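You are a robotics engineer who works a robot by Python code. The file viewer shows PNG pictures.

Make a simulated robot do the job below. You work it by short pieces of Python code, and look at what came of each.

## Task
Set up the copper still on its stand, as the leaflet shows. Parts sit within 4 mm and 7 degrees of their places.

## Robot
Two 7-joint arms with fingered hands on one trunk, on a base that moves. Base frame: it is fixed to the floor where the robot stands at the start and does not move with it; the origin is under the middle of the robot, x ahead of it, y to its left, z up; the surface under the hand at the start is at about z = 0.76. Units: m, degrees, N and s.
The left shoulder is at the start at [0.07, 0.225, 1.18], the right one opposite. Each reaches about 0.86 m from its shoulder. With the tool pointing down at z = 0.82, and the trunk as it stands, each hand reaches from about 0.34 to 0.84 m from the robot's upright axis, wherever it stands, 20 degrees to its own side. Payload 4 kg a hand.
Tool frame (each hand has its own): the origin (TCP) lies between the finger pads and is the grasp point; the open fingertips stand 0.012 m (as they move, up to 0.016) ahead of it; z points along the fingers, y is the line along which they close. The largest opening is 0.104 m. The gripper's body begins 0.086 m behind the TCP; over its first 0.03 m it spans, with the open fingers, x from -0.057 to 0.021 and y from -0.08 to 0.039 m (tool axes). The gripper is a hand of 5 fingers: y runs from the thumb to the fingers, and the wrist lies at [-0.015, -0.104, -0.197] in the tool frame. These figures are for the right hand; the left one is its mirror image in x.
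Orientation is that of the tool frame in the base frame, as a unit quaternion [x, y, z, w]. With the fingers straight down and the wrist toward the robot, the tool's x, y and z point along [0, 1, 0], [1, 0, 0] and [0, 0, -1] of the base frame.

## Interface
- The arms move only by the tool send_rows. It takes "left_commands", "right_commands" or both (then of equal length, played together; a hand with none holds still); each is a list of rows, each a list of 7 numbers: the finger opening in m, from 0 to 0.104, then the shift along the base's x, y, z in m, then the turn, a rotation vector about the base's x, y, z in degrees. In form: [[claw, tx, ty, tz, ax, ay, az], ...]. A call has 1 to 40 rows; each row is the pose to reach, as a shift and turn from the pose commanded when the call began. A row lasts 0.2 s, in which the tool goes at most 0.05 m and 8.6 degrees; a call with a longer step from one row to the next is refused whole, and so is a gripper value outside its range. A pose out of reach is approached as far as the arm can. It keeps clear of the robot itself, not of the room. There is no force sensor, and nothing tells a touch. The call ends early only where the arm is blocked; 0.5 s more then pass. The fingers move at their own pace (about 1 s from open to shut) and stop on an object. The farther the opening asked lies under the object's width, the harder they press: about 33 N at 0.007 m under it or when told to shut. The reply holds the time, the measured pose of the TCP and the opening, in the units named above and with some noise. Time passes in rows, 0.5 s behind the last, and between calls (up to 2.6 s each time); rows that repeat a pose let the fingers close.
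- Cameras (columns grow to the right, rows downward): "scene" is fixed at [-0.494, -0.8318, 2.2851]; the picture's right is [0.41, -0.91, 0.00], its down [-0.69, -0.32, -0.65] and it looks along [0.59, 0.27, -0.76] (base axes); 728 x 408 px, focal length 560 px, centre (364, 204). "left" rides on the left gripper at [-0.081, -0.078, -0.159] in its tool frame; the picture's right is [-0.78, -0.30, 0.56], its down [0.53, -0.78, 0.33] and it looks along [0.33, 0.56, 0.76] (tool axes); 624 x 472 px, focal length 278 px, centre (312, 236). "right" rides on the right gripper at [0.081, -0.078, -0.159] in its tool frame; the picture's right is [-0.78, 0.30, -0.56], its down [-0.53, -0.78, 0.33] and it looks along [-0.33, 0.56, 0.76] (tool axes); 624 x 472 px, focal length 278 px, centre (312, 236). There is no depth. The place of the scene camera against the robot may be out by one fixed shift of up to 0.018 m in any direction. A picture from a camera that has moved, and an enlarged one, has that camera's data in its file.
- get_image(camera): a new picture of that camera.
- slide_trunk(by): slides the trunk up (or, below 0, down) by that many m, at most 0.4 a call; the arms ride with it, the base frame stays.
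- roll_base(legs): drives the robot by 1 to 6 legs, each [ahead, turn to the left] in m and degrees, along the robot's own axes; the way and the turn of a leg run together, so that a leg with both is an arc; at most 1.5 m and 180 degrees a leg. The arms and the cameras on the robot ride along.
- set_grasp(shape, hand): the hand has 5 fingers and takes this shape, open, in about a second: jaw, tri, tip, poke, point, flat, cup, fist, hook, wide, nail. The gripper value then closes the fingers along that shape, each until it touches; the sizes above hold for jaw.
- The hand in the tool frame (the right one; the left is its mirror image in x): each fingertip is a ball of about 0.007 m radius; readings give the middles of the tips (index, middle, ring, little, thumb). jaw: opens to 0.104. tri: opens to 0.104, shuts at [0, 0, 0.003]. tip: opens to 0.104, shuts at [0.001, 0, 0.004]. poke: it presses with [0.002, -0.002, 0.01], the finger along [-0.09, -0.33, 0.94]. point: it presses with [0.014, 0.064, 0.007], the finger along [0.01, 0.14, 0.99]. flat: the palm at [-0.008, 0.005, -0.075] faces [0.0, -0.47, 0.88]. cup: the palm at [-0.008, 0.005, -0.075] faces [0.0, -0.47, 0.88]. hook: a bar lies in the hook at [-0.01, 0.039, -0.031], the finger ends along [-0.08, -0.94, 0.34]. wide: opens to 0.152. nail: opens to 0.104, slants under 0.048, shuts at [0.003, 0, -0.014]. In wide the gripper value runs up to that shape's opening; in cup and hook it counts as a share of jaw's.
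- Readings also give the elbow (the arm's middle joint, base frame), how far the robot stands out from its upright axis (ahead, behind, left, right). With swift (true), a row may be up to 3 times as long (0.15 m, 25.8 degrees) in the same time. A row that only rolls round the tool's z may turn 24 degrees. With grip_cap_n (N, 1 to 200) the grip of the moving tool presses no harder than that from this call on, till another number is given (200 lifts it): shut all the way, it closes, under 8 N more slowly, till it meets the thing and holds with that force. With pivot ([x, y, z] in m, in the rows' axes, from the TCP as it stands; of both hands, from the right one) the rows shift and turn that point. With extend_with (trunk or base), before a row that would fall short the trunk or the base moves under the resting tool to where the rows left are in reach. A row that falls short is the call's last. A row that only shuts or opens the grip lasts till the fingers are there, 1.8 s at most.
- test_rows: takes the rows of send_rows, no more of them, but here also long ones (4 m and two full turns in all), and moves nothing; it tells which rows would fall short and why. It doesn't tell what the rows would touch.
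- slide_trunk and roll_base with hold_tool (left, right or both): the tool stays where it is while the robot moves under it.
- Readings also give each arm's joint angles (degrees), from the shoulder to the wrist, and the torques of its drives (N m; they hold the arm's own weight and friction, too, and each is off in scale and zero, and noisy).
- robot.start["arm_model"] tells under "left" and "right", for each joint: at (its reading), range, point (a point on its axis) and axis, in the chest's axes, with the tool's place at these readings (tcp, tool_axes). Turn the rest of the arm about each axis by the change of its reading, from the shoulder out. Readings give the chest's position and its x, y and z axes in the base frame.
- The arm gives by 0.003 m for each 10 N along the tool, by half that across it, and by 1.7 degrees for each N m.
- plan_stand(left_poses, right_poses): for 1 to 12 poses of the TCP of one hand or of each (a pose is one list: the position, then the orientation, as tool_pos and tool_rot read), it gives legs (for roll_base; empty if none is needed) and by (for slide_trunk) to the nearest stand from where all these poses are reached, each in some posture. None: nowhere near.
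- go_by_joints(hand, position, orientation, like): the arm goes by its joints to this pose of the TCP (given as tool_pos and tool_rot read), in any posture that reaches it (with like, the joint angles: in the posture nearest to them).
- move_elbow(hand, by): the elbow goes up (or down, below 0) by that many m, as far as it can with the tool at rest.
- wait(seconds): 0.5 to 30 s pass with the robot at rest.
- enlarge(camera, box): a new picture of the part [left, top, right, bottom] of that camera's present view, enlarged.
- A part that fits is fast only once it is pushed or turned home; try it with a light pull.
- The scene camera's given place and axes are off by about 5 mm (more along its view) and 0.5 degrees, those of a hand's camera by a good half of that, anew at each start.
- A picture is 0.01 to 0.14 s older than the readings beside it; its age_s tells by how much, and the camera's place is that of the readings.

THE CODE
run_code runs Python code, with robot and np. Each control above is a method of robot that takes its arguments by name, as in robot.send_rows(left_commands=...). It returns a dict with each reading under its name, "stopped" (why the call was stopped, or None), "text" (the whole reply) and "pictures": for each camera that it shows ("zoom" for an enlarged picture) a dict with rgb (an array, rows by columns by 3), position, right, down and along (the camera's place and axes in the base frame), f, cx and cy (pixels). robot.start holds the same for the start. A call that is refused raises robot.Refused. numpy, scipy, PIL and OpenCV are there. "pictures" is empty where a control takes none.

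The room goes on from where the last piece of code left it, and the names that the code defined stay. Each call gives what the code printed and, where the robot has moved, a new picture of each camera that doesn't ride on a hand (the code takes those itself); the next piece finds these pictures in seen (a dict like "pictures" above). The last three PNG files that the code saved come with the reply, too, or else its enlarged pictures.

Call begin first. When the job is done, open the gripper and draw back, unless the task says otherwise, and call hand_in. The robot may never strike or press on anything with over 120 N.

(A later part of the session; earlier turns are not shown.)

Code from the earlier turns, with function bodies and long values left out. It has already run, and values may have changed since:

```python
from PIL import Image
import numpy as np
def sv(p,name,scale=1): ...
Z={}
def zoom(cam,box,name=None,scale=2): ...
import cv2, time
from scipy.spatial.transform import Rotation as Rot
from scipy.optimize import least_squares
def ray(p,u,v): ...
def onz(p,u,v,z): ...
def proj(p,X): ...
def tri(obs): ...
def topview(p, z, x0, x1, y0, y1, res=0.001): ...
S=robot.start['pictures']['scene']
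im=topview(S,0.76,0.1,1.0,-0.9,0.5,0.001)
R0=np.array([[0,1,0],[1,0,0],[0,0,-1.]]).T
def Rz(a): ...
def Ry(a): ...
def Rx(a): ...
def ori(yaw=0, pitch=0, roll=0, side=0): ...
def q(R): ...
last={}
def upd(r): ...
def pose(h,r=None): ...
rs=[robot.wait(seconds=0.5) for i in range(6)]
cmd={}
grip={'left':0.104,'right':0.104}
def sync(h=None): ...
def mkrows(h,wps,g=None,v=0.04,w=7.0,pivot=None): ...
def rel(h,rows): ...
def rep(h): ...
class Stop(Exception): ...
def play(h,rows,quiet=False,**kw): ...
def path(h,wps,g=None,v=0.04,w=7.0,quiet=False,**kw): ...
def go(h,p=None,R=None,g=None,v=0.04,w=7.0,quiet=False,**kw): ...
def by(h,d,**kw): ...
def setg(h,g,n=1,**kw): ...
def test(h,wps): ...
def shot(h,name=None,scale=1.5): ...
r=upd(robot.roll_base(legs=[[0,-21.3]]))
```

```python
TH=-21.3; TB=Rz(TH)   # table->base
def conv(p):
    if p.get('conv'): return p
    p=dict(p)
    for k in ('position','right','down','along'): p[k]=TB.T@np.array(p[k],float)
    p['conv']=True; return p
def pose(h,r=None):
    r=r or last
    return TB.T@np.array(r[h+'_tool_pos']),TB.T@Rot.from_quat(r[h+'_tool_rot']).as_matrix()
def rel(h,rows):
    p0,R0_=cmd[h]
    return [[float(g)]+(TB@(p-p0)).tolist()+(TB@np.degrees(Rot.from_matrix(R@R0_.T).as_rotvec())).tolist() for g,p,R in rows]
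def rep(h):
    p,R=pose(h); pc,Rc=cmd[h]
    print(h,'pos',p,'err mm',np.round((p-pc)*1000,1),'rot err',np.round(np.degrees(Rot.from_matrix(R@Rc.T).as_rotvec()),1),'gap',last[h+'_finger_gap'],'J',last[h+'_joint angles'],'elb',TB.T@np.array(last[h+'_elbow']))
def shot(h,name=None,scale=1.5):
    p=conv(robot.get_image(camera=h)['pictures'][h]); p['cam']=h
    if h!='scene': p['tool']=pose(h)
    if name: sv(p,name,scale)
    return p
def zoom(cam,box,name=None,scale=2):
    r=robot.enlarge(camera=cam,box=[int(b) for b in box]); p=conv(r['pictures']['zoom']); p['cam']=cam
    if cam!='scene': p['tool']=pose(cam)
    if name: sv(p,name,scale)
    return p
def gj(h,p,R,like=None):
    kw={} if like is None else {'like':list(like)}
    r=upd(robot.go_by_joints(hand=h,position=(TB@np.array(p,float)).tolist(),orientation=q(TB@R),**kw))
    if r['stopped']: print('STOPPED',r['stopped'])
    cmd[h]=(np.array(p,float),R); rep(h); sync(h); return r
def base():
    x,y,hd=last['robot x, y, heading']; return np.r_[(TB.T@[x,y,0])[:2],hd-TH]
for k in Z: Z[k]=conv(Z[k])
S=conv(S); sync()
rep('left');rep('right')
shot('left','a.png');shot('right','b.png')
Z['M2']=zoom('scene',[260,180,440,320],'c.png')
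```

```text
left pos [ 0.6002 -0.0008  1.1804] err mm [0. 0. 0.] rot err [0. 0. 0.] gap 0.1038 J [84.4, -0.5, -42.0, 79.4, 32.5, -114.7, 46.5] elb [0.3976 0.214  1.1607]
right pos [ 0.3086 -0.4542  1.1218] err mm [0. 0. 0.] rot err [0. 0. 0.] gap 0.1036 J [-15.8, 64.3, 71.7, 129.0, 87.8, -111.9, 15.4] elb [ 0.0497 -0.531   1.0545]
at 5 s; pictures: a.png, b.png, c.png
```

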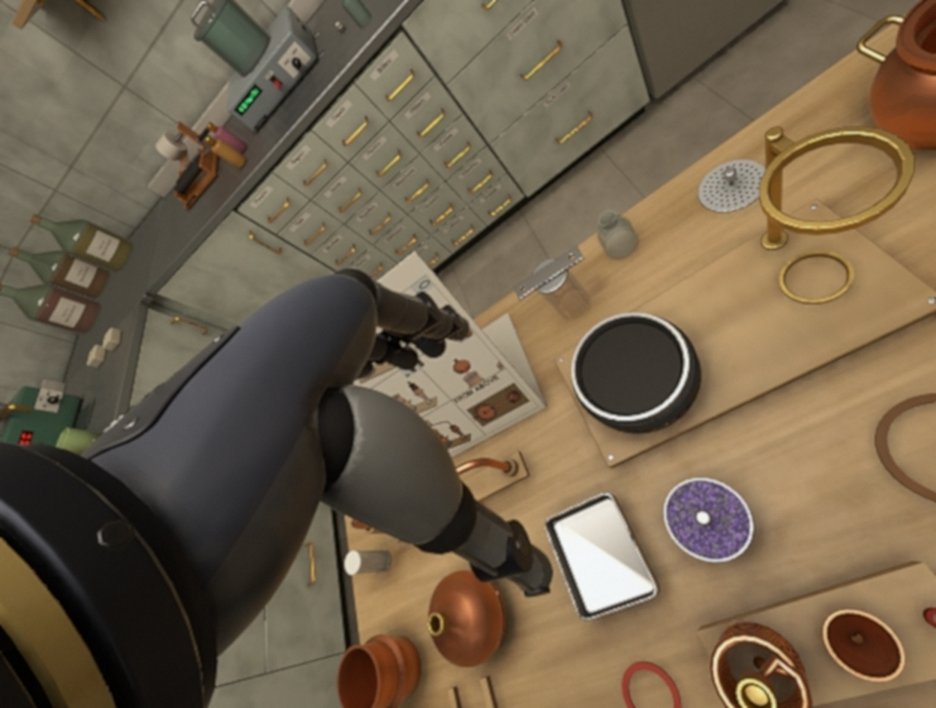

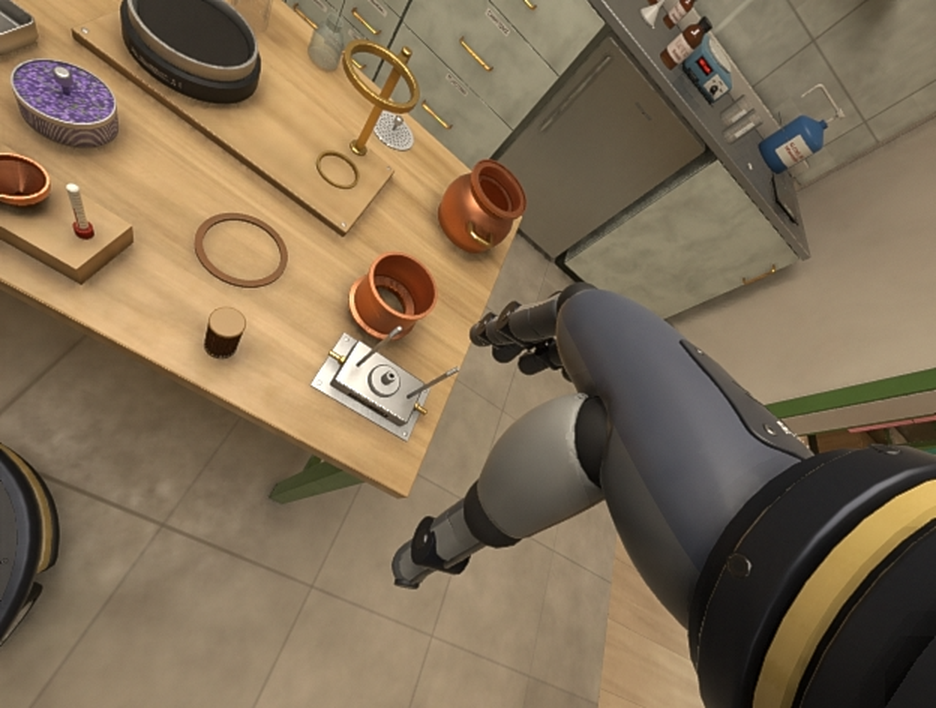

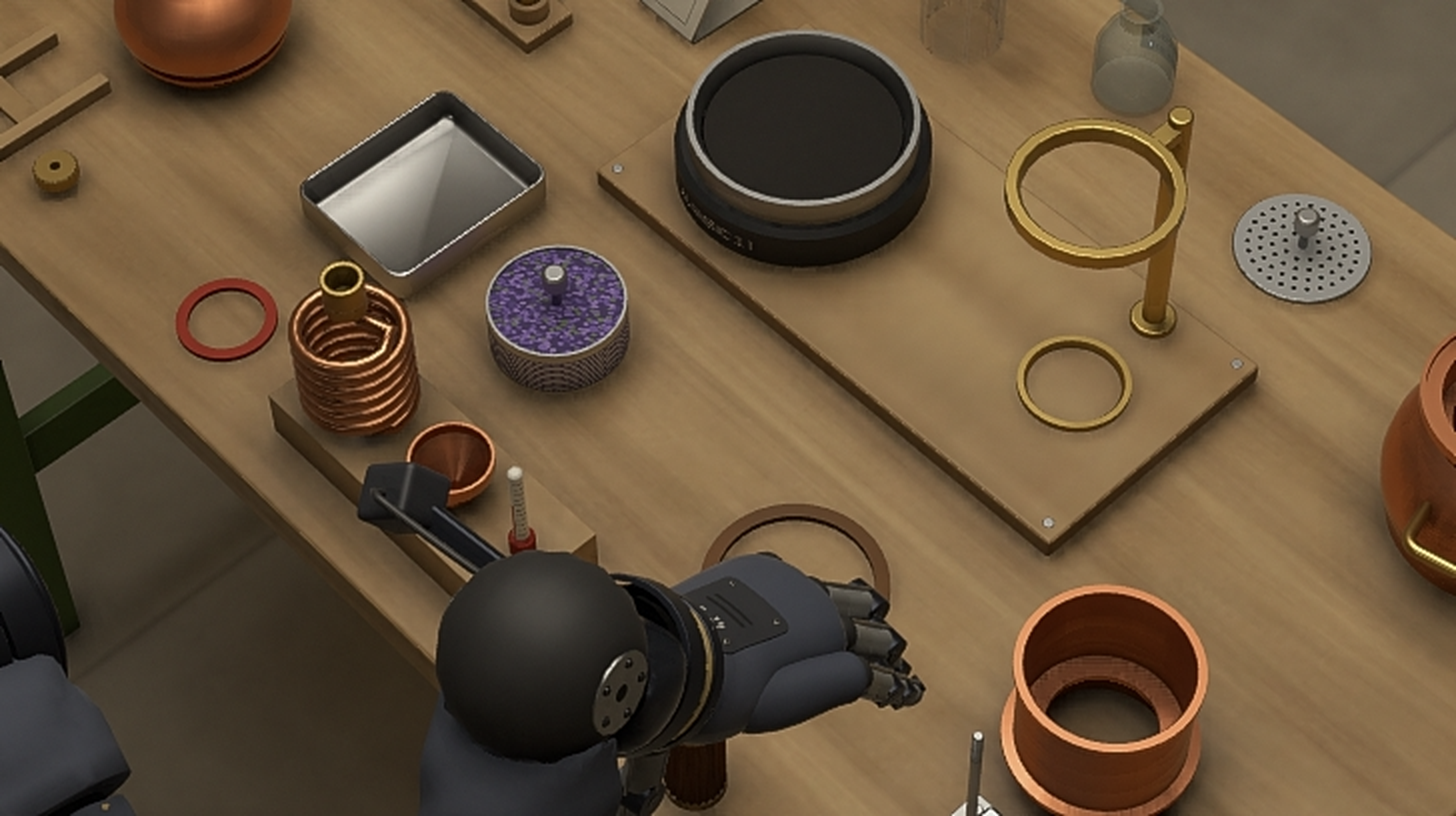

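```python
AM=robot.start['arm_model']
def fk(h,J):
    m=AM[h]; R=np.eye(3); t=np.zeros(3); pts=[]; axs=[]
    for i in range(7):
        a=np.array(m['axis'][i]); a=a/np.linalg.norm(a); P=np.array(m['point'][i])
        pts.append(R@P+t); axs.append(R@a)
        Ri=Rot.from_rotvec(a*np.radians(J[i]-m['at'][i])).as_matrix()
        t=R@(P-Ri@P)+t; R=R@Ri
    return R@np.array(m['tcp'])+t, R@np.array(m['tool_axes']).T, np.array(pts), np.array(axs)
def chest():
    return TB.T@np.array(last['chest position']), TB.T@np.array(last['chest axes']).T
for h in ('left','right'):
    c,C=chest(); p,R,pts,_=fk(h,last[h+'_joint angles']); print(c+C@p,pose(h)[0],c+C@pts[3])
r=upd(robot.slide_trunk(by=0.15)); sync(); print(r['text'])
test('left',[([0.45,0.3,1.33],ori(0)),([0.35,0.45,1.25],ori(0))])
```

```text
[0.6005 0.0003 1.1798] [ 0.6002 -0.0008  1.1804] [0.3972 0.2148 1.1617]
[ 0.3083 -0.4533  1.1214] [ 0.3086 -0.4542  1.1218] [ 0.0479 -0.5288  1.0569]
clock: 7.1
left_tool_pos: [0.5595, -0.2197, 1.3301]
left_tool_rot: [0.822, 0.569, 0.0, 0.0]
left_finger_gap: 0.1038
left_shape: jaw
left_fingertips: [[-0.0054, 0.0579, 0.0036], [0.0107, 0.0583, 0.0049], [0.0273, 0.06, 0.0001], [0.0434, 0.0572, -0.0189], [0.0001, -0.0595, 0.0022]]
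left_joint angles: [84.5, -0.5, -42.0, 79.3, 32.5, -114.7, 46.5]
left_joint torques: [18.96, -0.32, 4.93, 1.53, -0.55, 0.48, -0.02]
left_elbow: [0.4497, 0.0542, 1.3086]
right_tool_pos: [0.1228, -0.5361, 1.2707]
right_tool_rot: [0.822, 0.57, -0.001, -0.002]
right_finger_gap: 0.1036
right_shape: jaw
right_fingertips: [[0.0059, 0.0578, 0.003], [-0.0112, 0.0594, 0.0042], [-0.0283, 0.0596, 0.0005], [-0.0433, 0.057, -0.0191], [0.0, -0.0584, 0.0019]]
right_joint angles: [-15.8, 64.3, 71.8, 129.0, 87.9, -112.0, 15.4]
right_joint torques: [2.32, 9.97, 4.38, -1.6, -0.11, 0.55, 0.05]
right_elbow: [-0.1483, -0.509, 1.2061]
trunk travel left (down, up): [-0.825, 0.115]
robot x, y, heading: [0.0014, 0.0005, -20.4]
stands out: [0.677, 0.27, 0.308, 0.595]
chest position: [0.0008, -0.0022, 1.3292]
chest axes: [[0.9362, -0.3515, -0.0004], [0.3515, 0.9362, 0.0003], [0.0003, -0.0005, 1.0]]
every row is in reach
left fingertips at the last pose, as now bent (base frame): [[0.541, 0.266, 1.248], [0.548, 0.282, 1.247], [0.555, 0.297, 1.251], [0.558, 0.312, 1.27], [0.434, 0.314, 1.249]]
at 7 s; pictures: scene
```

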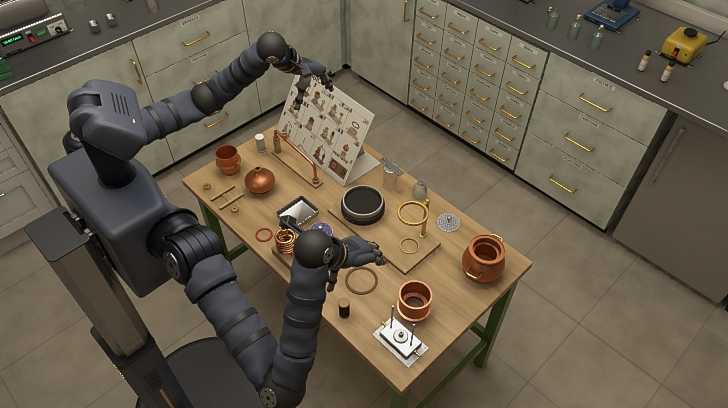

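```python
CAMT={'left':dict(pos=np.array([-0.081,-0.078,-0.159])),'right':dict(pos=np.array([0.081,-0.078,-0.159]))}
for h in ('left','right'):
    p=shot(h); tp,tR=p['tool']
    CAMT[h]['p']=tR.T@(p['position']-tp); CAMT[h]['R']=tR.T@np.stack([p['right'],p['down'],p['along']],1); print(CAMT[h])
def vcam(h,p,R):
    C=R@CAMT[h]['R']; return dict(position=np.array(p)+R@CAMT[h]['p'],right=C[:,0],down=C[:,1],along=C[:,2],f=278,cx=312,cy=236)
path('left',[([0.55,0.3,1.25],ori(0)),([0.58,0.34,1.08],ori(10,10))])
p=shot('left','a.png')
```

```text
{'pos': array([-0.081, -0.078, -0.159]), 'p': array([-0.0818, -0.0784, -0.1587]), 'R': array([[-0.7768,  0.5331,  0.3353],
       [-0.2952, -0.7786,  0.5539],
       [ 0.5564,  0.3312,  0.762 ]])}
{'pos': array([ 0.081, -0.078, -0.159]), 'p': array([ 0.0819, -0.0792, -0.1601]), 'R': array([[-0.7773, -0.5334, -0.3337],
       [ 0.2929, -0.7762,  0.5583],
       [-0.5567,  0.3363,  0.7596]])}
left pos [0.5776 0.3405 1.0825] err mm [-2.4  0.5  2.5] rot err [-0.1 -0.   0.1] gap 0.1037 J [49.2, 64.1, -53.9, 111.0, 35.8, -65.4, 57.3] elb [0.1944 0.514  1.2393]
at 10 s; pictures: scene, a.png
```

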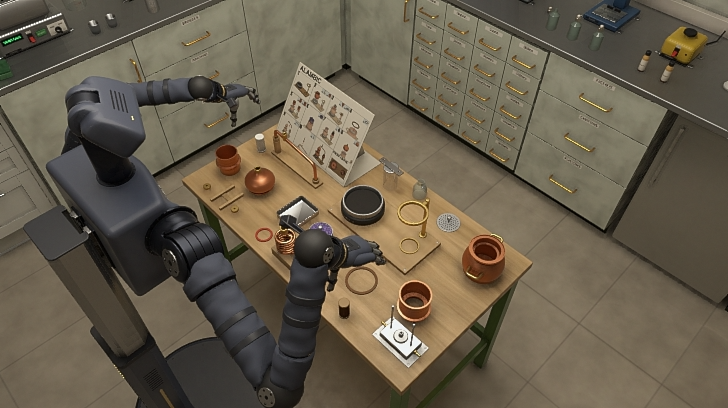

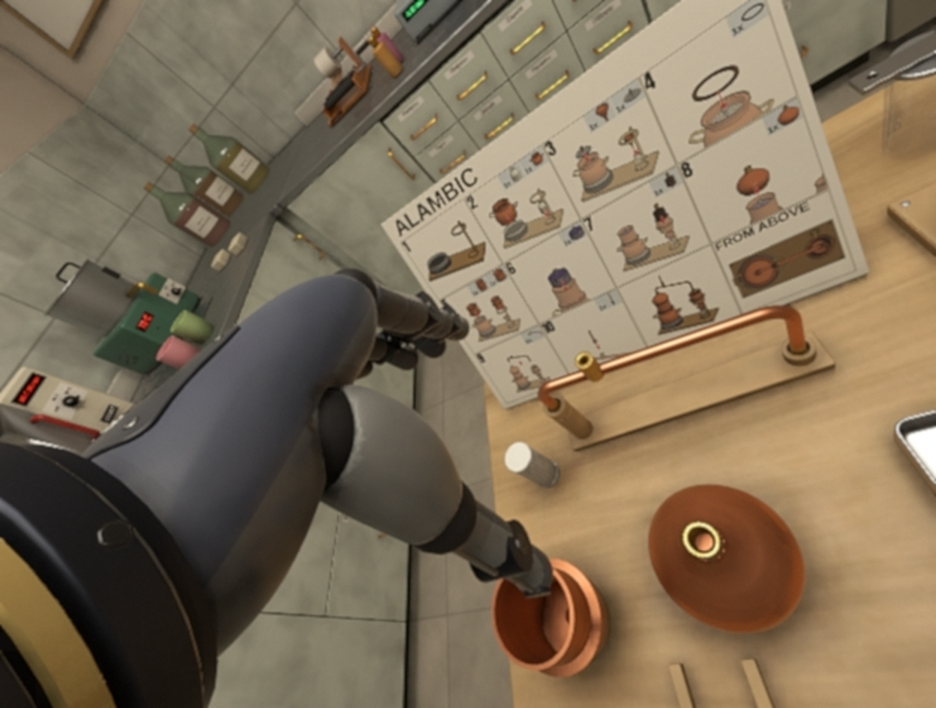

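```python
PL1=p
zl=zoom('scene',[265,55,385,190])
TLc,e=tri([(PL1,382/1.5,221/1.5),(zl,290,21)]);print(TLc,e)
BRc,e=tri([(PL1,868/1.5,275/1.5),(zl,421,399)]);print(BRc,e)
TRc=onz(zl,514,181,TLc[2]); print(TRc)
BLc=TLc+BRc-TRc; print(BLc, proj(PL1,BLc)*1.5)
def mosaic(cam,O,ex,ey,W,H,res,ref,n=(4,3)):
    out=np.zeros((int(H/res),int(W/res),3),np.uint8)
    hh,ww=out.shape[:2]
    for i in range(n[0]):
        for j in range(n[1]):
            xs=np.arange(ww*i//n[0],ww*(i+1)//n[0]); ys=np.arange(hh*j//n[1],hh*(j+1)//n[1])
            X=O+(xs[None,:,None]*res)*ex+(ys[:,None,None]*res)*ey
            uv=proj(ref,X); lo=uv.reshape(-1,2).min(0)-2; hi=uv.reshape(-1,2).max(0)+2
            sh=ref['rgb'].shape
            lo=np.clip(lo,0,[sh[1]-10,sh[0]-10]); hi=np.clip(hi,lo+9,[sh[1],sh[0]])
            z=zoom(cam,[lo[0],lo[1],hi[0],hi[1]])
            uv=proj(z,X).astype(np.float32)
            out[ys[0]:ys[-1]+1,xs[0]:xs[-1]+1]=cv2.remap(np.asarray(z['rgb']).astype(np.uint8),uv[...,0]-.5,uv[...,1]-.5,cv2.INTER_CUBIC)
    return out
ex=TRc-TLc; W=np.linalg.norm(ex); ex/=W; ey=BLc-TLc; H=np.linalg.norm(ey); ey/=H
im=mosaic('left',TLc,ex,ey,W,H,0.00016,PL1,(4,4)); print(im.shape,W,H)
Image.fromarray(im[:im.shape[0]*3//5]).save('a.png');Image.fromarray(im[im.shape[0]*2//5:]).save('b.png')
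```

```text
[0.8962 0.4687 1.0475] [0.0009, 0.0009]
[0.7599 0.0879 0.7712] [0.0088, 0.0088]
[0.8815 0.0633 1.0475]
[0.7747 0.4932 0.7712] [509.2362 414.6414]
(1892, 2535, 3) 0.40562354668187156 0.30285790455781425
at 10 s; pictures: none, as the robot has not moved
```

View /workdir/runs/start0/a.png

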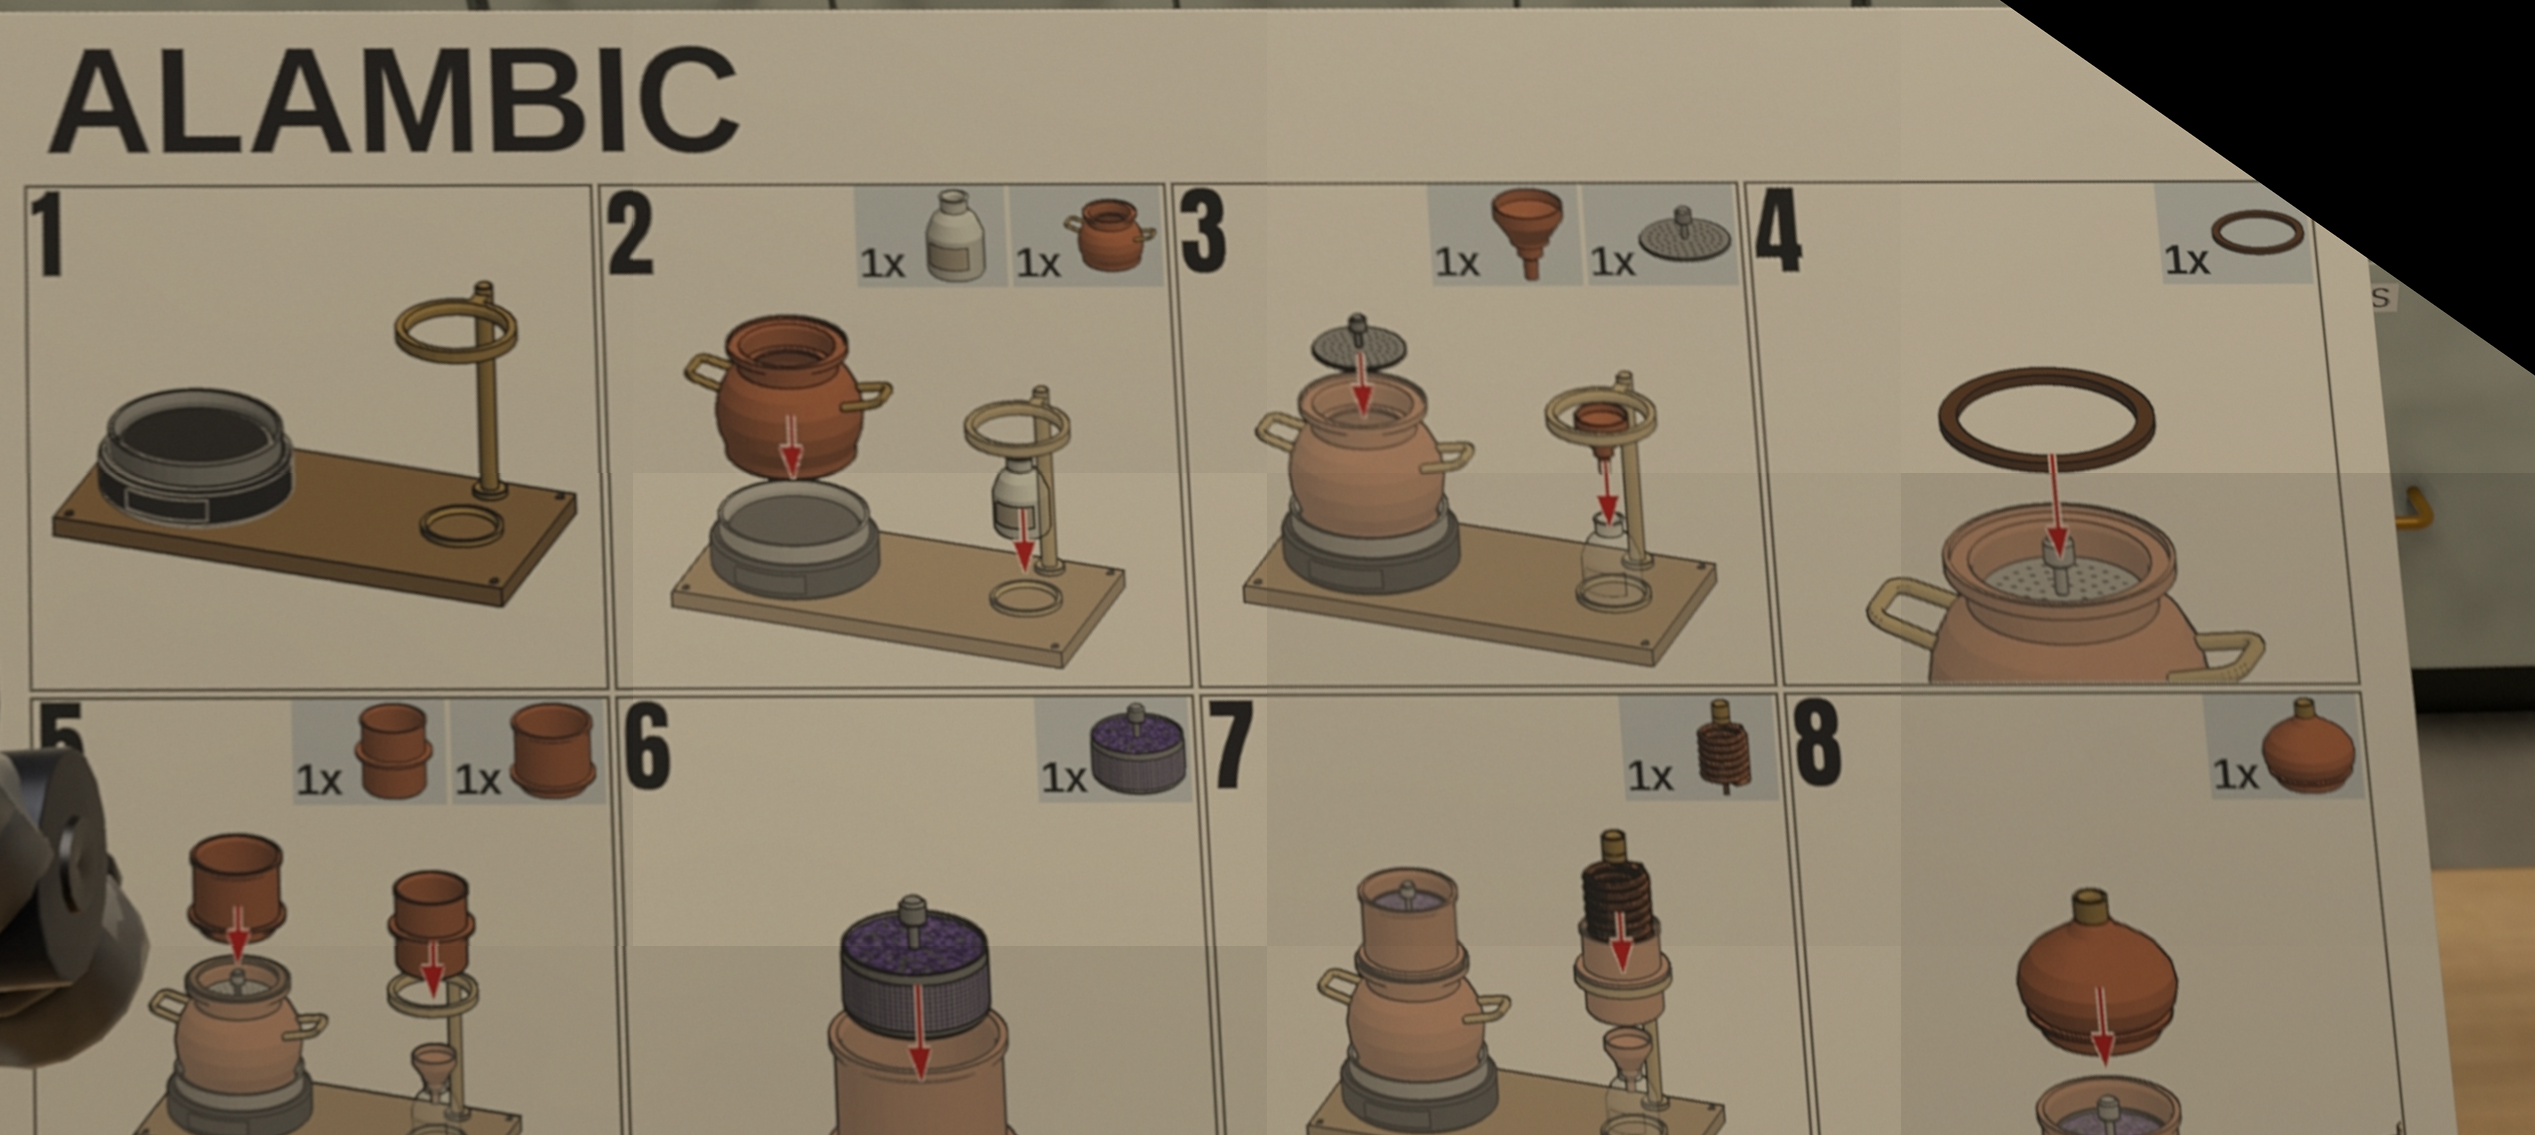

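View /workdir/runs/start0/b.png

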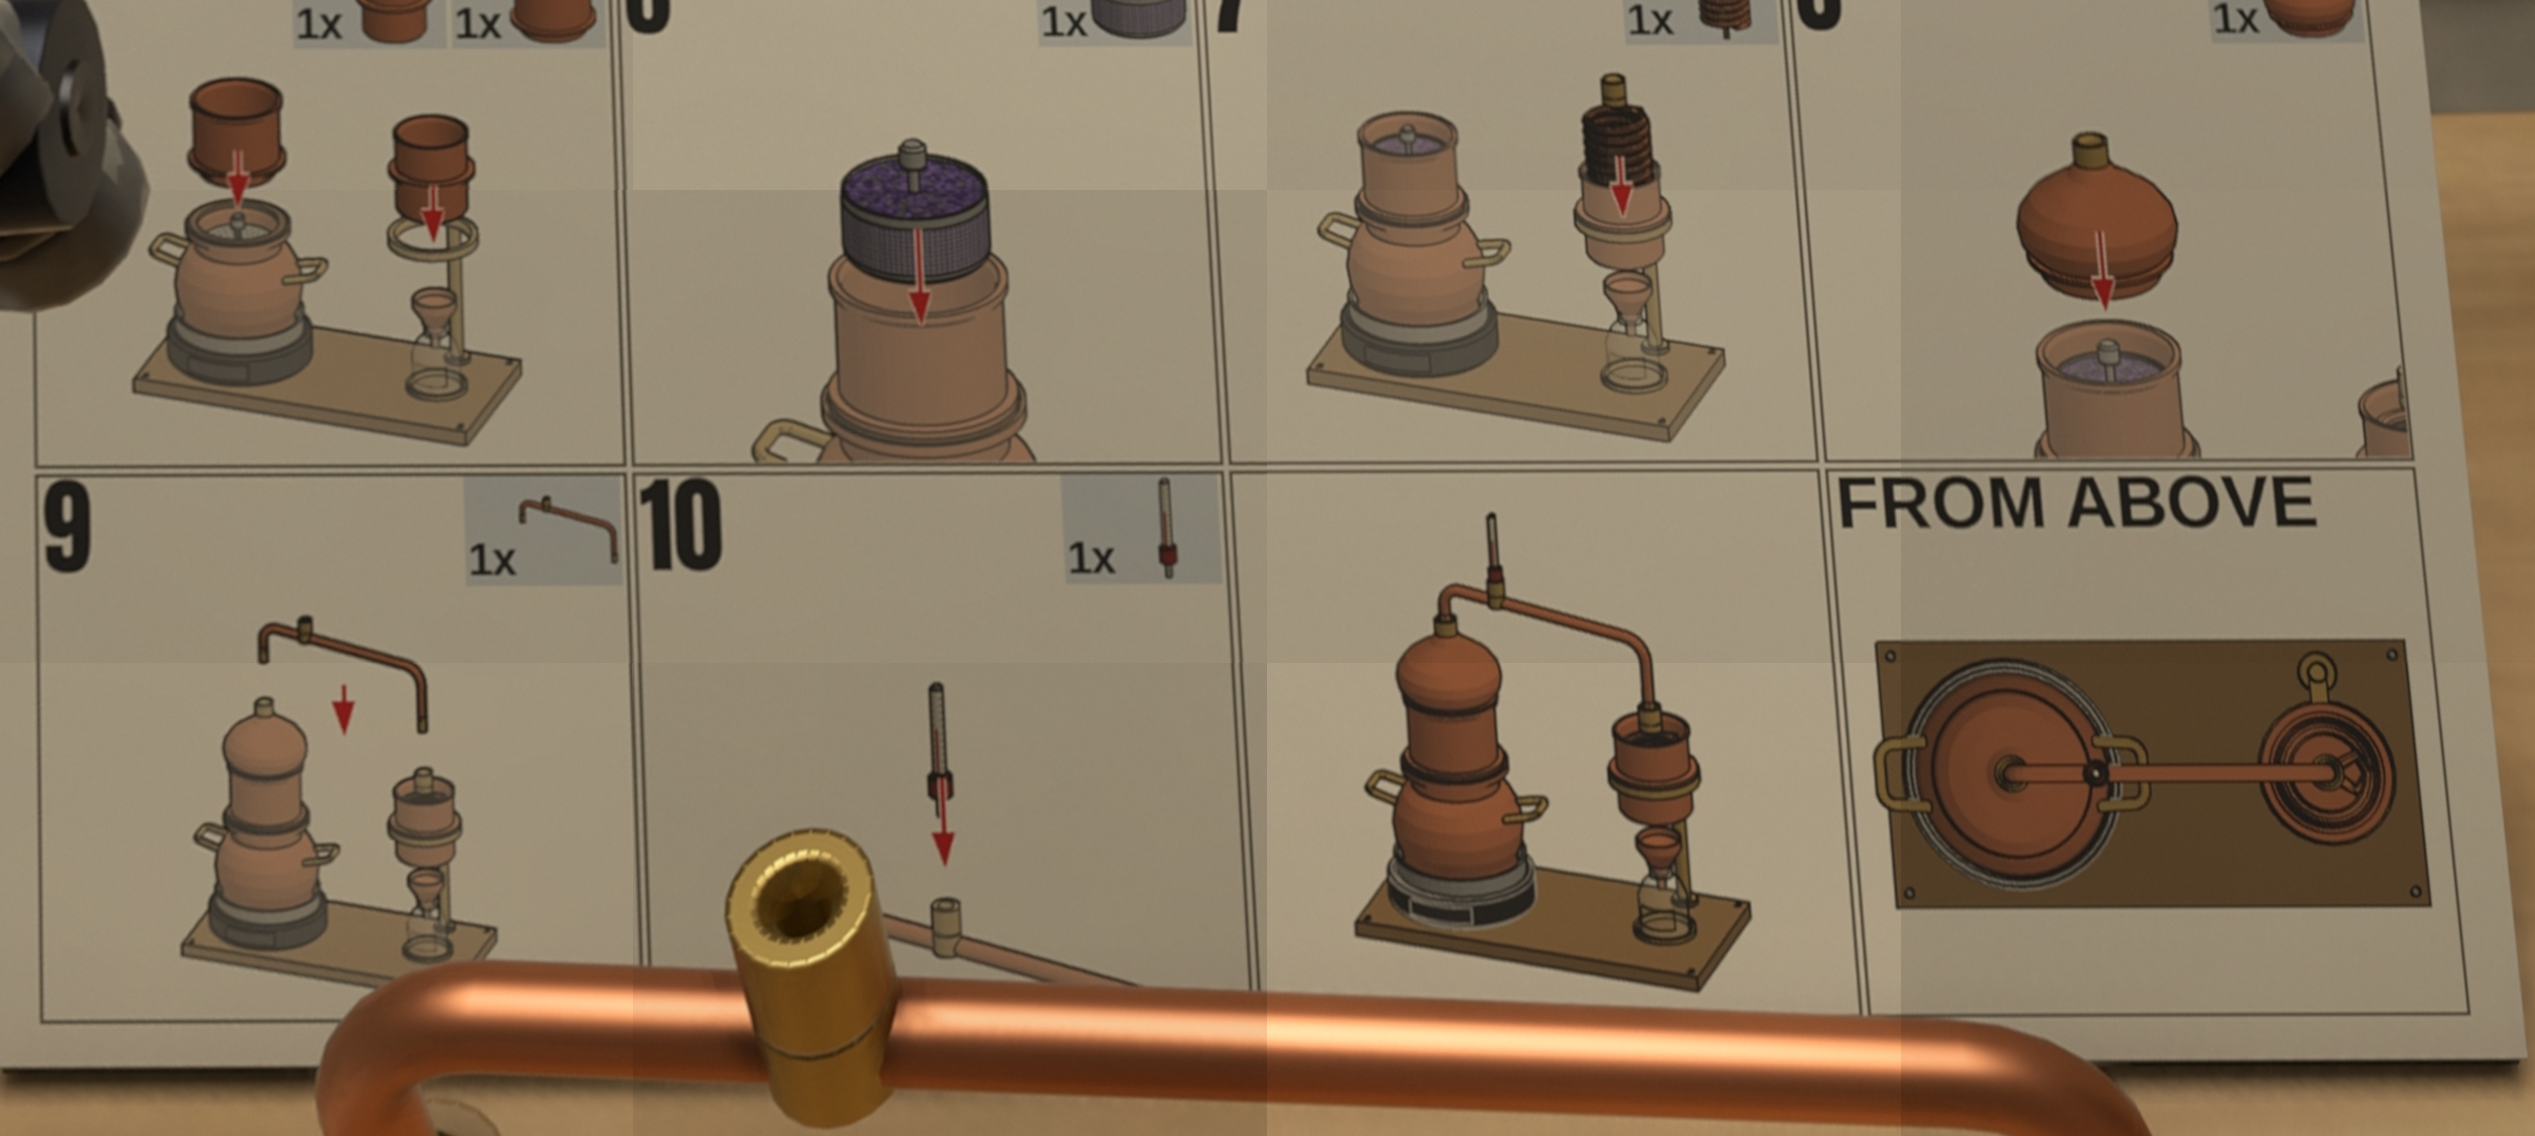

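```python
def look(cam,X,rad,name=None,scale=1.5,ref=None):
    ref=ref or (S if cam=='scene' else vcam(cam,*pose(cam)))
    W,H=(728,408) if cam=='scene' else (624,472)
    X=np.array(X,float)
    d=(X-ref['position'])@ref['along']
    if d<0.03: return None
    c=proj(ref,X)
    if not(5<c[0]<W-5 and 5<c[1]<H-5): return None
    pts=X+rad*np.array([[1,0,0],[-1,0,0],[0,1,0],[0,-1,0],[0,0,1],[0,0,-1],[.7,.7,0],[.7,-.7,0],[-.7,.7,0],[-.7,-.7,0]])
    uv=proj(ref,pts); lo=uv.min(0);hi=uv.max(0); c=(lo+hi)/2; hw=np.maximum((hi-lo)/2,[W/12,H/12])
    lo=np.clip(c-hw,0,[W-10,H-10]); hi=np.clip(c+hw,lo+10,[W,H])
    return zoom(cam,[lo[0],lo[1],hi[0],hi[1]],name,scale)
SCR=[onz(Z['M2'],u/2,v/2,0.775) for u,v in [(618,169),(1048,523),(1237,364)]]; print(SCR)
SCR.append(SCR[0]+SCR[2]-SCR[1])
path('right',[([0.45,-0.35,1.25],ori(0)),([0.62,-0.25,1.12],ori(0,0))])
p=shot('right','a.png'); tp,tR=p['tool']; print(tR.T@(p['position']-tp))
p=shot('left'); tp,tR=p['tool']; print(tR.T@(p['position']-tp))
look('right',[0.72,-0.25,0.85],0.12,'b.png')
look('right',[0.72,-0.04,0.80],0.12,'c.png');
```

```text
[array([0.6441, 0.0365, 0.775 ]), array([ 0.6433, -0.3194,  0.775 ]), array([ 0.8011, -0.3204,  0.775 ])]
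right pos [ 0.6193 -0.2512  1.1219] err mm [-0.7 -1.2  1.9] rot err [-0.  -0.4 -0.1] gap 0.1035 J [-60.5, 135.0, 44.8, 99.5, 70.4, -42.3, 66.3] elb [ 0.2941 -0.4442  1.4448]
[ 0.0816 -0.0784 -0.1588]
[-0.0797 -0.0776 -0.1591]
at 13 s; pictures: scene, a.png, b.png, c.png
```

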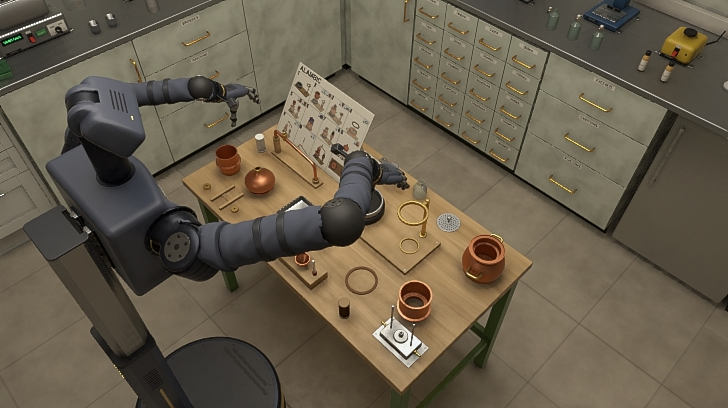

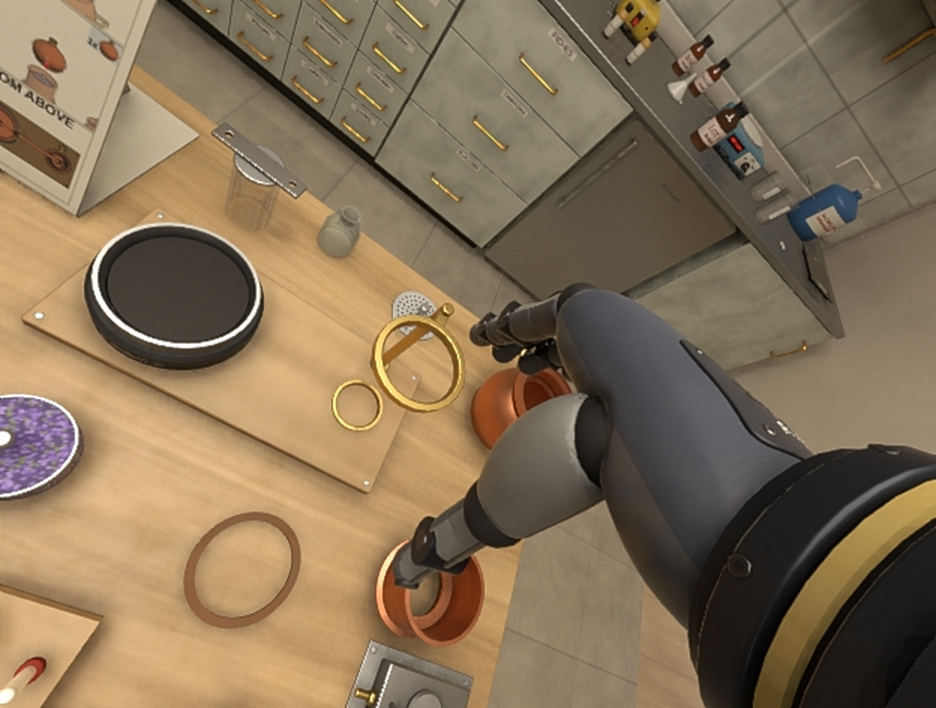

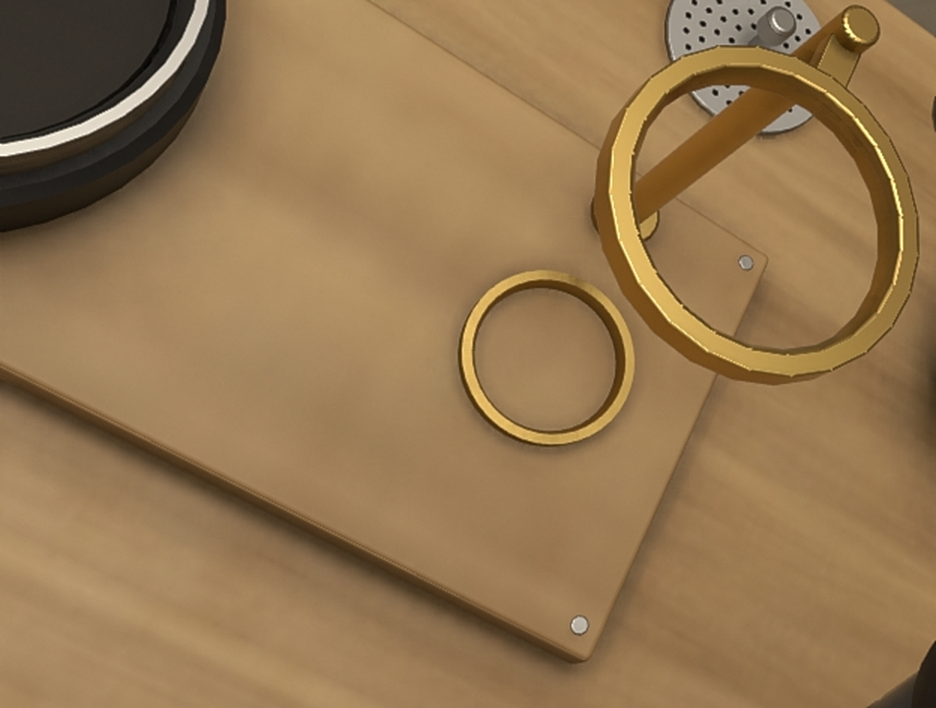

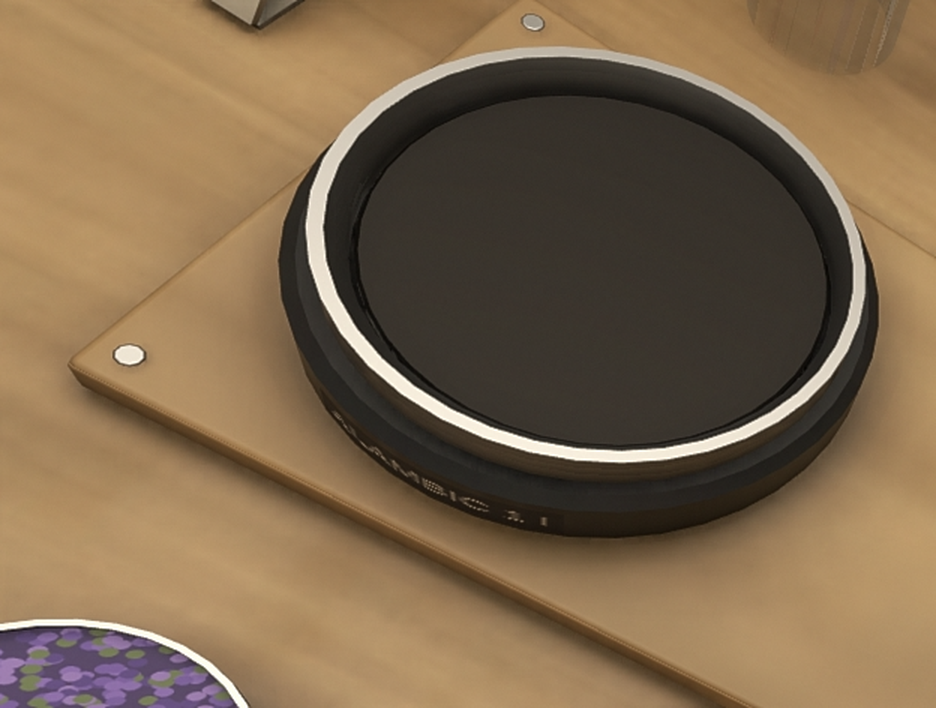

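```python
def detect_screw(p,X):
    # low-saturation blob near prediction
    im=np.asarray(p['rgb']).astype(np.float32)
    sat=(im[...,0]-im[...,2])/(im[...,0]+1)
    c=proj(p,X); d=(np.array(X)-p['position'])@p['along']; rpx=0.0035*p['f']/d
    bg=np.median(sat)
    m=((sat<0.27)&(im[...,0]>25)).astype(np.uint8)
    m=cv2.morphologyEx(m,cv2.MORPH_CLOSE,np.ones((3,3),np.uint8))
    n,lab,st,ce=cv2.connectedComponentsWithStats(m)
    best=None
    for i in range(1,n):
        a=st[i,4]
        if 0.2*np.pi*rpx**2<a<3*np.pi*rpx**2 and np.linalg.norm(ce[i]-c)<rpx*5.5:
            cnt=max(cv2.findContours((lab==i).astype(np.uint8),cv2.RETR_EXTERNAL,cv2.CHAIN_APPROX_NONE)[0],key=len)
            if len(cnt)<8: continue
            e=cv2.fitEllipse(cnt); fill=a/(np.pi*e[1][0]*e[1][1]/4+1e-6)
            if 0.8<fill<1.35 and (best is None or np.linalg.norm(ce[i]-c)<best[0]): best=(np.linalg.norm(ce[i]-c),np.array(e[0])+0.5)
    return None if best is None else best[1]
CAL=[]; VIEWS=[]
def calshot(h):
    out=[]
    full=shot(h); full['cmd']=cmd[h] if h!='scene' else None; VIEWS.append(full)
    for i,X in enumerate(SCR):
        p=look(h,X,0.015)
        if p is None: continue
        uv=detect_screw(p,X)
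        if uv is not None:
            p['cmd']=full['cmd']; CAL.append((h,len(VIEWS)-1,i,p,uv)); out.append(i)
    print(h,'found',out)
calshot('right'); calshot('scene')
for P,R in [([0.6,-0.33,1.05],ori(30,0)),([0.66,-0.35,1.12],ori(60,-10)),([0.55,-0.3,1.0],ori(10,15)),([0.55,-0.2,1.05],ori(-25,10))]:
    test('right',[(P,R)])
    go('right',P,R); upd(robot.wait(seconds=0.5)); calshot('right')
def sheet(ims,name,cols=4,w=None):
    ims=[np.asarray(i).astype(np.uint8) for i in ims]
    h=max(i.shape[0] for i in ims); w=max(i.shape[1] for i in ims)
    rows=(len(ims)+cols-1)//cols; out=np.zeros((rows*h,min(cols,len(ims))*w,3),np.uint8)
    for k,i in enumerate(ims): out[k//cols*h:k//cols*h+i.shape[0],k%cols*w:k%cols*w+i.shape[1]]=i
    im=Image.fromarray(out)
    if max(im.size)>1500: s=1500/max(im.size); im=im.resize((int(im.width*s),int(im.height*s)),Image.LANCZOS)
    im.save(name)
def crops(C):
    ims=[]
    for h,vi,i,p,uv in C:
        im=cv2.getRectSubPix(np.asarray(p['rgb']).astype(np.uint8),(100,100),(float(uv[0]-.5),float(uv[1]-.5))).copy(); cv2.drawMarker(im,(50,50),(255,0,0),0,8,1); ims.append(im)
    return ims
sheet(crops(CAL),'a.png',10)
sheet([v['rgb'] for v in VIEWS if v['cam']=='right'][1:],'b.png',2)
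```

```text
right found []
scene found [1, 2]
every row is in reach
right fingertips at the last pose, as now bent (base frame): [[0.495, -0.51, 1.048], [0.499, -0.527, 1.047], [0.501, -0.544, 1.051], [0.501, -0.559, 1.07], [0.38, -0.534, 1.049]]
right pos [ 0.5994 -0.3327  1.0493] err mm [-0.6 -2.7 -0.7] rot err [0.  0.  0.1] gap 0.1035 J [-66.8, 123.9, 39.4, 89.0, 115.2, -23.6, -14.2] elb [ 0.26   -0.4893  1.3982]
right found []
right hand would fall short: row 1 (row 1: joint 1, 2, 5 at its end (1 is at the shoulder); short by 0.008 m and 3.0 degrees; another posture of the arm reaches the last pose; with extend_with the robot looks for a place from which the rows are in reach)
right fingertips at the last pose, as now bent (base frame): [[0.528, -0.525, 1.108], [0.539, -0.538, 1.107], [0.55, -0.551, 1.111], [0.56, -0.562, 1.13], [0.441, -0.602, 1.129]]
right pos [ 0.652  -0.3482  1.1159] err mm [-8.   1.8 -4.1] rot err [ 0.7 -1.1 -2.2] gap 0.1035 J [-66.5, 144.1, 30.2, 55.4, 162.8, -55.0, -70.9] elb [ 0.3307 -0.4072  1.4275]
right found []
every row is in reach
right fingertips at the last pose, as now bent (base frame): [[0.455, -0.483, 1.009], [0.452, -0.5, 1.008], [0.447, -0.516, 1.012], [0.436, -0.529, 1.029], [0.344, -0.462, 0.978]]
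right pos [ 0.544  -0.2986  0.9965] err mm [-6.   1.4 -3.5] rot err [ 0.9 -0.9 -2.5] gap 0.1035 J [-61.4, 138.2, 8.0, 114.1, 160.2, 39.8, -30.6] elb [ 0.3014 -0.4378  1.4349]
right found [2]
right hand would fall short: row 1 (row 1: joint 2, 5 at its end (1 is at the shoulder); short by 0.101 m and 32.0 degrees; another posture of the arm reaches the last pose; with extend_with the robot looks for a place from which the rows are in reach)
right fingertips at the last pose, as now bent (base frame): [[0.477, -0.421, 1.054], [0.465, -0.433, 1.053], [0.452, -0.444, 1.057], [0.437, -0.45, 1.075], [0.397, -0.339, 1.033]]
right pos [ 0.5439 -0.2887  1.0003] err mm [ -6.1 -88.7 -49.7] rot err [-0.1 -5.7 28.9] gap 0.1035 J [-60.7, 146.4, 4.6, 115.7, 164.2, 44.4, -23.0] elb [ 0.3255 -0.4007  1.4503]
right found [2]
at 21 s; pictures: scene, a.png, b.png
```

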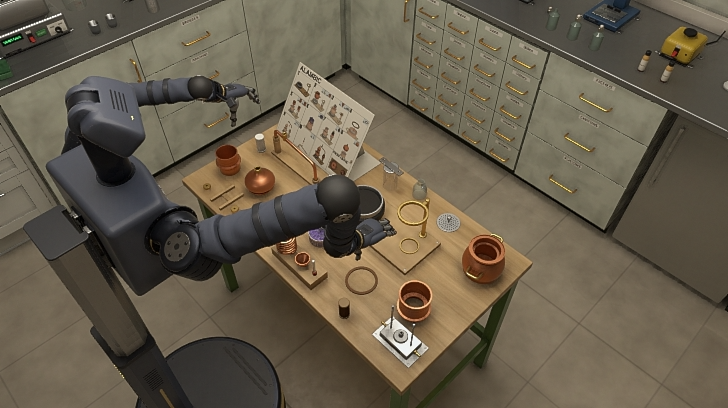

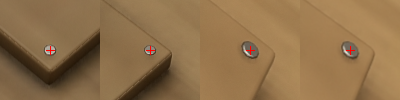

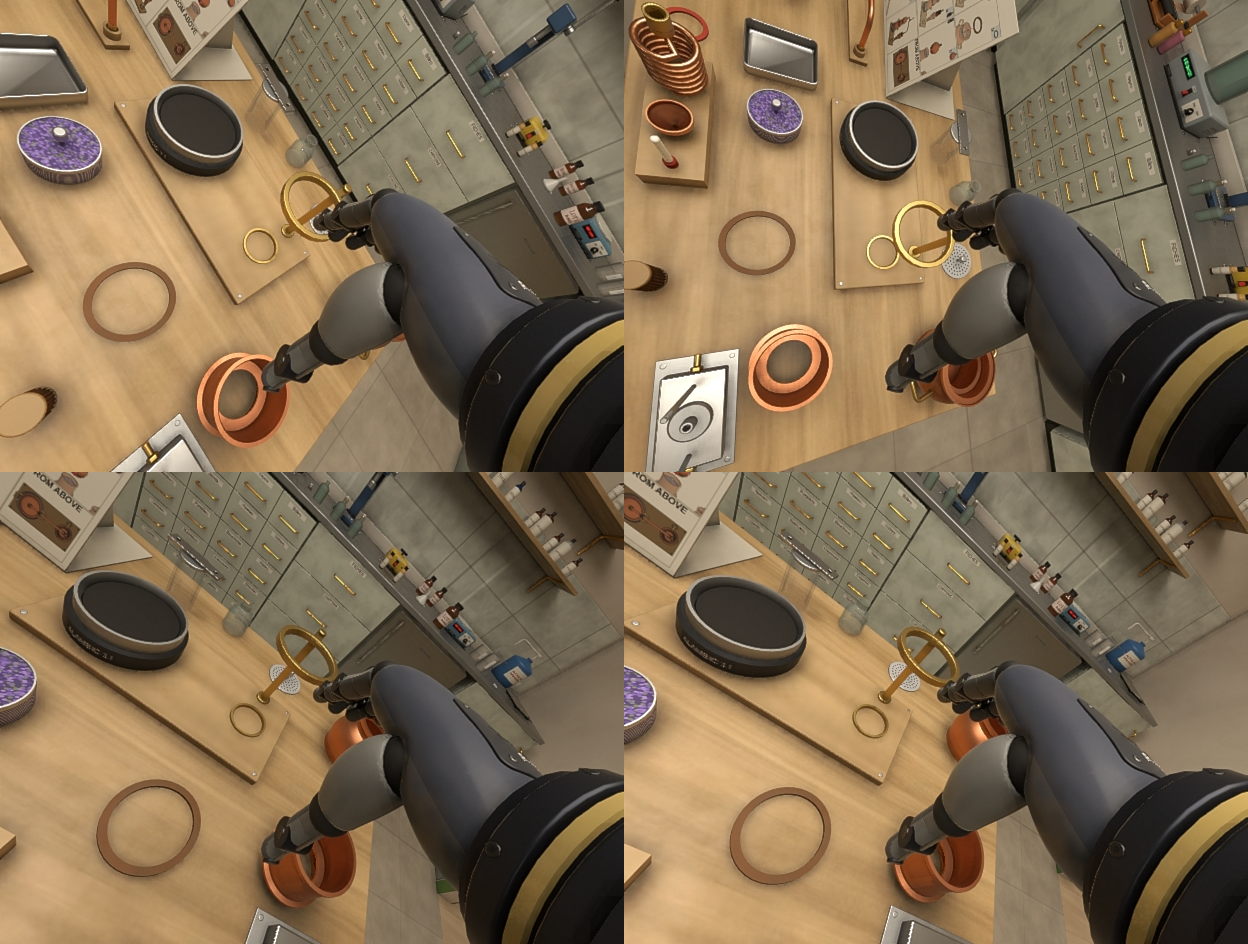

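```python
print(last['text'][-700:])
sync()
def play(h,rows,quiet=False,check=True,**kw):
    while rows:
        ch,rows=rows[:38],rows[38:]
        rr=rel(h,ch)
        if check:
            t=robot.test_rows(**{h+'_commands':rr})
            if 'every row is in reach' not in t['text']:
                print(t['text']); raise Stop('unreachable')
        r=upd(robot.send_rows(**{h+'_commands':rr},**kw))
        cmd[h]=(ch[-1][1].copy(),ch[-1][2].copy()); grip[h]=ch[-1][0]
        extra=[l for l in r['text'].split('\n') if l.split(':')[0] not in KNOWN]
        if extra: print('NOTE',extra)
        if r['stopped'] or any('short' in l for l in extra):
            print('STOPPED',r['stopped']); rep(h); sync(h); raise Stop(r['stopped'])
    if not quiet: rep(h)
    return r
KNOWN=set(robot.start.keys())
def ik(h,p,R,J0,ch=None,wJ=0.002):
    c,C=ch or chest(); pl=C.T@(np.array(p)-c); Rl=C.T@R; rg=np.array(AM[h]['range'])
    J0=np.clip(np.array(J0,float),rg[:,0]+2.1,rg[:,1]-2.1)
    def f(J):
        pp,RR,_,_=fk(h,J); return np.r_[(pp-pl)*100,Rot.from_matrix(RR@Rl.T).as_rotvec()*20,(J-J0)*wJ]
    s=least_squares(f,J0,bounds=(rg[:,0]+2,rg[:,1]-2)); e=f(s.x)
    return s.x,np.linalg.norm(e[:3])*10,np.degrees(np.linalg.norm(e[3:6])/20)
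v=VIEWS[0]
SCR=[onz(v,u/1.5,w/1.5,0.775) for u,w in [(39,316),(366,483),(414,378),(160,216)]]; print(SCR)
for J0 in ([49,64,54,111,36,-65,57],[49,64,54,111,-36,-65,-57],[49,64,54,111,36,-65,-57],[40,50,40,100,30,-60,0]):
    J,ep,er=ik('right',[0.55,-0.3,1.13],ori(0,10),J0); print(np.round(J),ep,er,fk('right',J)[2][3])
```

```text
pos: [0.4021, -0.4661, 1.0006]
right_tool_rot: [0.798, 0.587, 0.088, 0.105]
right_finger_gap: 0.1035
right_shape: jaw
right_fingertips: [[0.0059, 0.0578, 0.003], [-0.0112, 0.0594, 0.0042], [-0.0283, 0.0596, 0.0005], [-0.0433, 0.057, -0.0191], [0.0, -0.0584, 0.0019]]
right_joint angles: [-60.6, 146.4, 4.6, 115.7, 164.2, 44.4, -23.0]
right_joint torques: [11.72, 2.83, 2.67, -2.1, -0.2, 0.74, -0.01]
right_elbow: [0.1577, -0.4916, 1.4503]
trunk travel left (down, up): [-0.831, 0.109]
robot x, y, heading: [0.0014, 0.0005, -20.4]
stands out: [0.653, 0.27, 0.593, 0.48]
chest position: [-0.0001, 0.002, 1.3366]
chest axes: [[0.9362, -0.3515, -0.0002], [0.3515, 0.9362, -0.0005], [0.0004, 0.0004, 1.0]]
[array([0.6672, 0.0287, 0.775 ]), array([ 0.6647, -0.3268,  0.775 ]), array([ 0.8226, -0.3275,  0.775 ]), array([0.8253, 0.0278, 0.775 ])]
[ 26.  47. -12. 120.  36. -84.  30.] 0.003997580796719689 0.0019384571259958984 [ 0.1878 -0.464  -0.1952]
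[  38.  -19.   34.  120.  -11. -102.  -39.] 0.005629345397531893 0.0006880820017097107 [ 0.2794 -0.1302 -0.2373]
[  27.    7.   14.  120.   11. -102.   -8.] 0.007667087095277468 0.0030923461683421017 [ 0.235  -0.2713 -0.2824]
[ 24.  29.   1. 120.  27. -94.  14.] 0.005149311678459816 0.0020013521244936164 [ 0.2044 -0.3869 -0.2545]
at 21 s; pictures: none, as the robot has not moved
```

```python
go('right',[0.54,-0.33,1.17],ori(10,15))
J,ep,er=ik('right',[0.5,-0.36,1.17],ori(10,10),[45,60,-45,110,36,-65,50]); print(J,ep)
gj('right',[0.5,-0.36,1.17],ori(10,10),like=J)
print([l for l in last['text'].split('\n') if l.split(':')[0] not in KNOWN])
```

```text
NOTE ["right joints allow a turn about the tool's z of: [0.0, -190.0]"]
right pos [ 0.5425 -0.3323  1.1708] err mm [ 2.5 -2.3  0.8] rot err [-0.1  0.5  0. ] gap 0.1035 J [-23.2, 143.1, -8.8, 120.2, 158.9, 14.3, -23.3] elb [ 0.1986 -0.4216  1.5673]
[ 45.934   89.946  -44.0299 122.845   68.2818 -49.3901  31.832 ] 0.007487852549196154
right pos [ 0.5    -0.3592  1.1698] err mm [ 0.   0.8 -0.2] rot err [-0.1  0.1 -0.1] gap 0.1035 J [33.2, 89.3, -30.7, 122.7, 68.1, -50.3, 31.7] elb [ 0.097  -0.5544  1.3312]
[]
at 25 s; pictures: scene
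```

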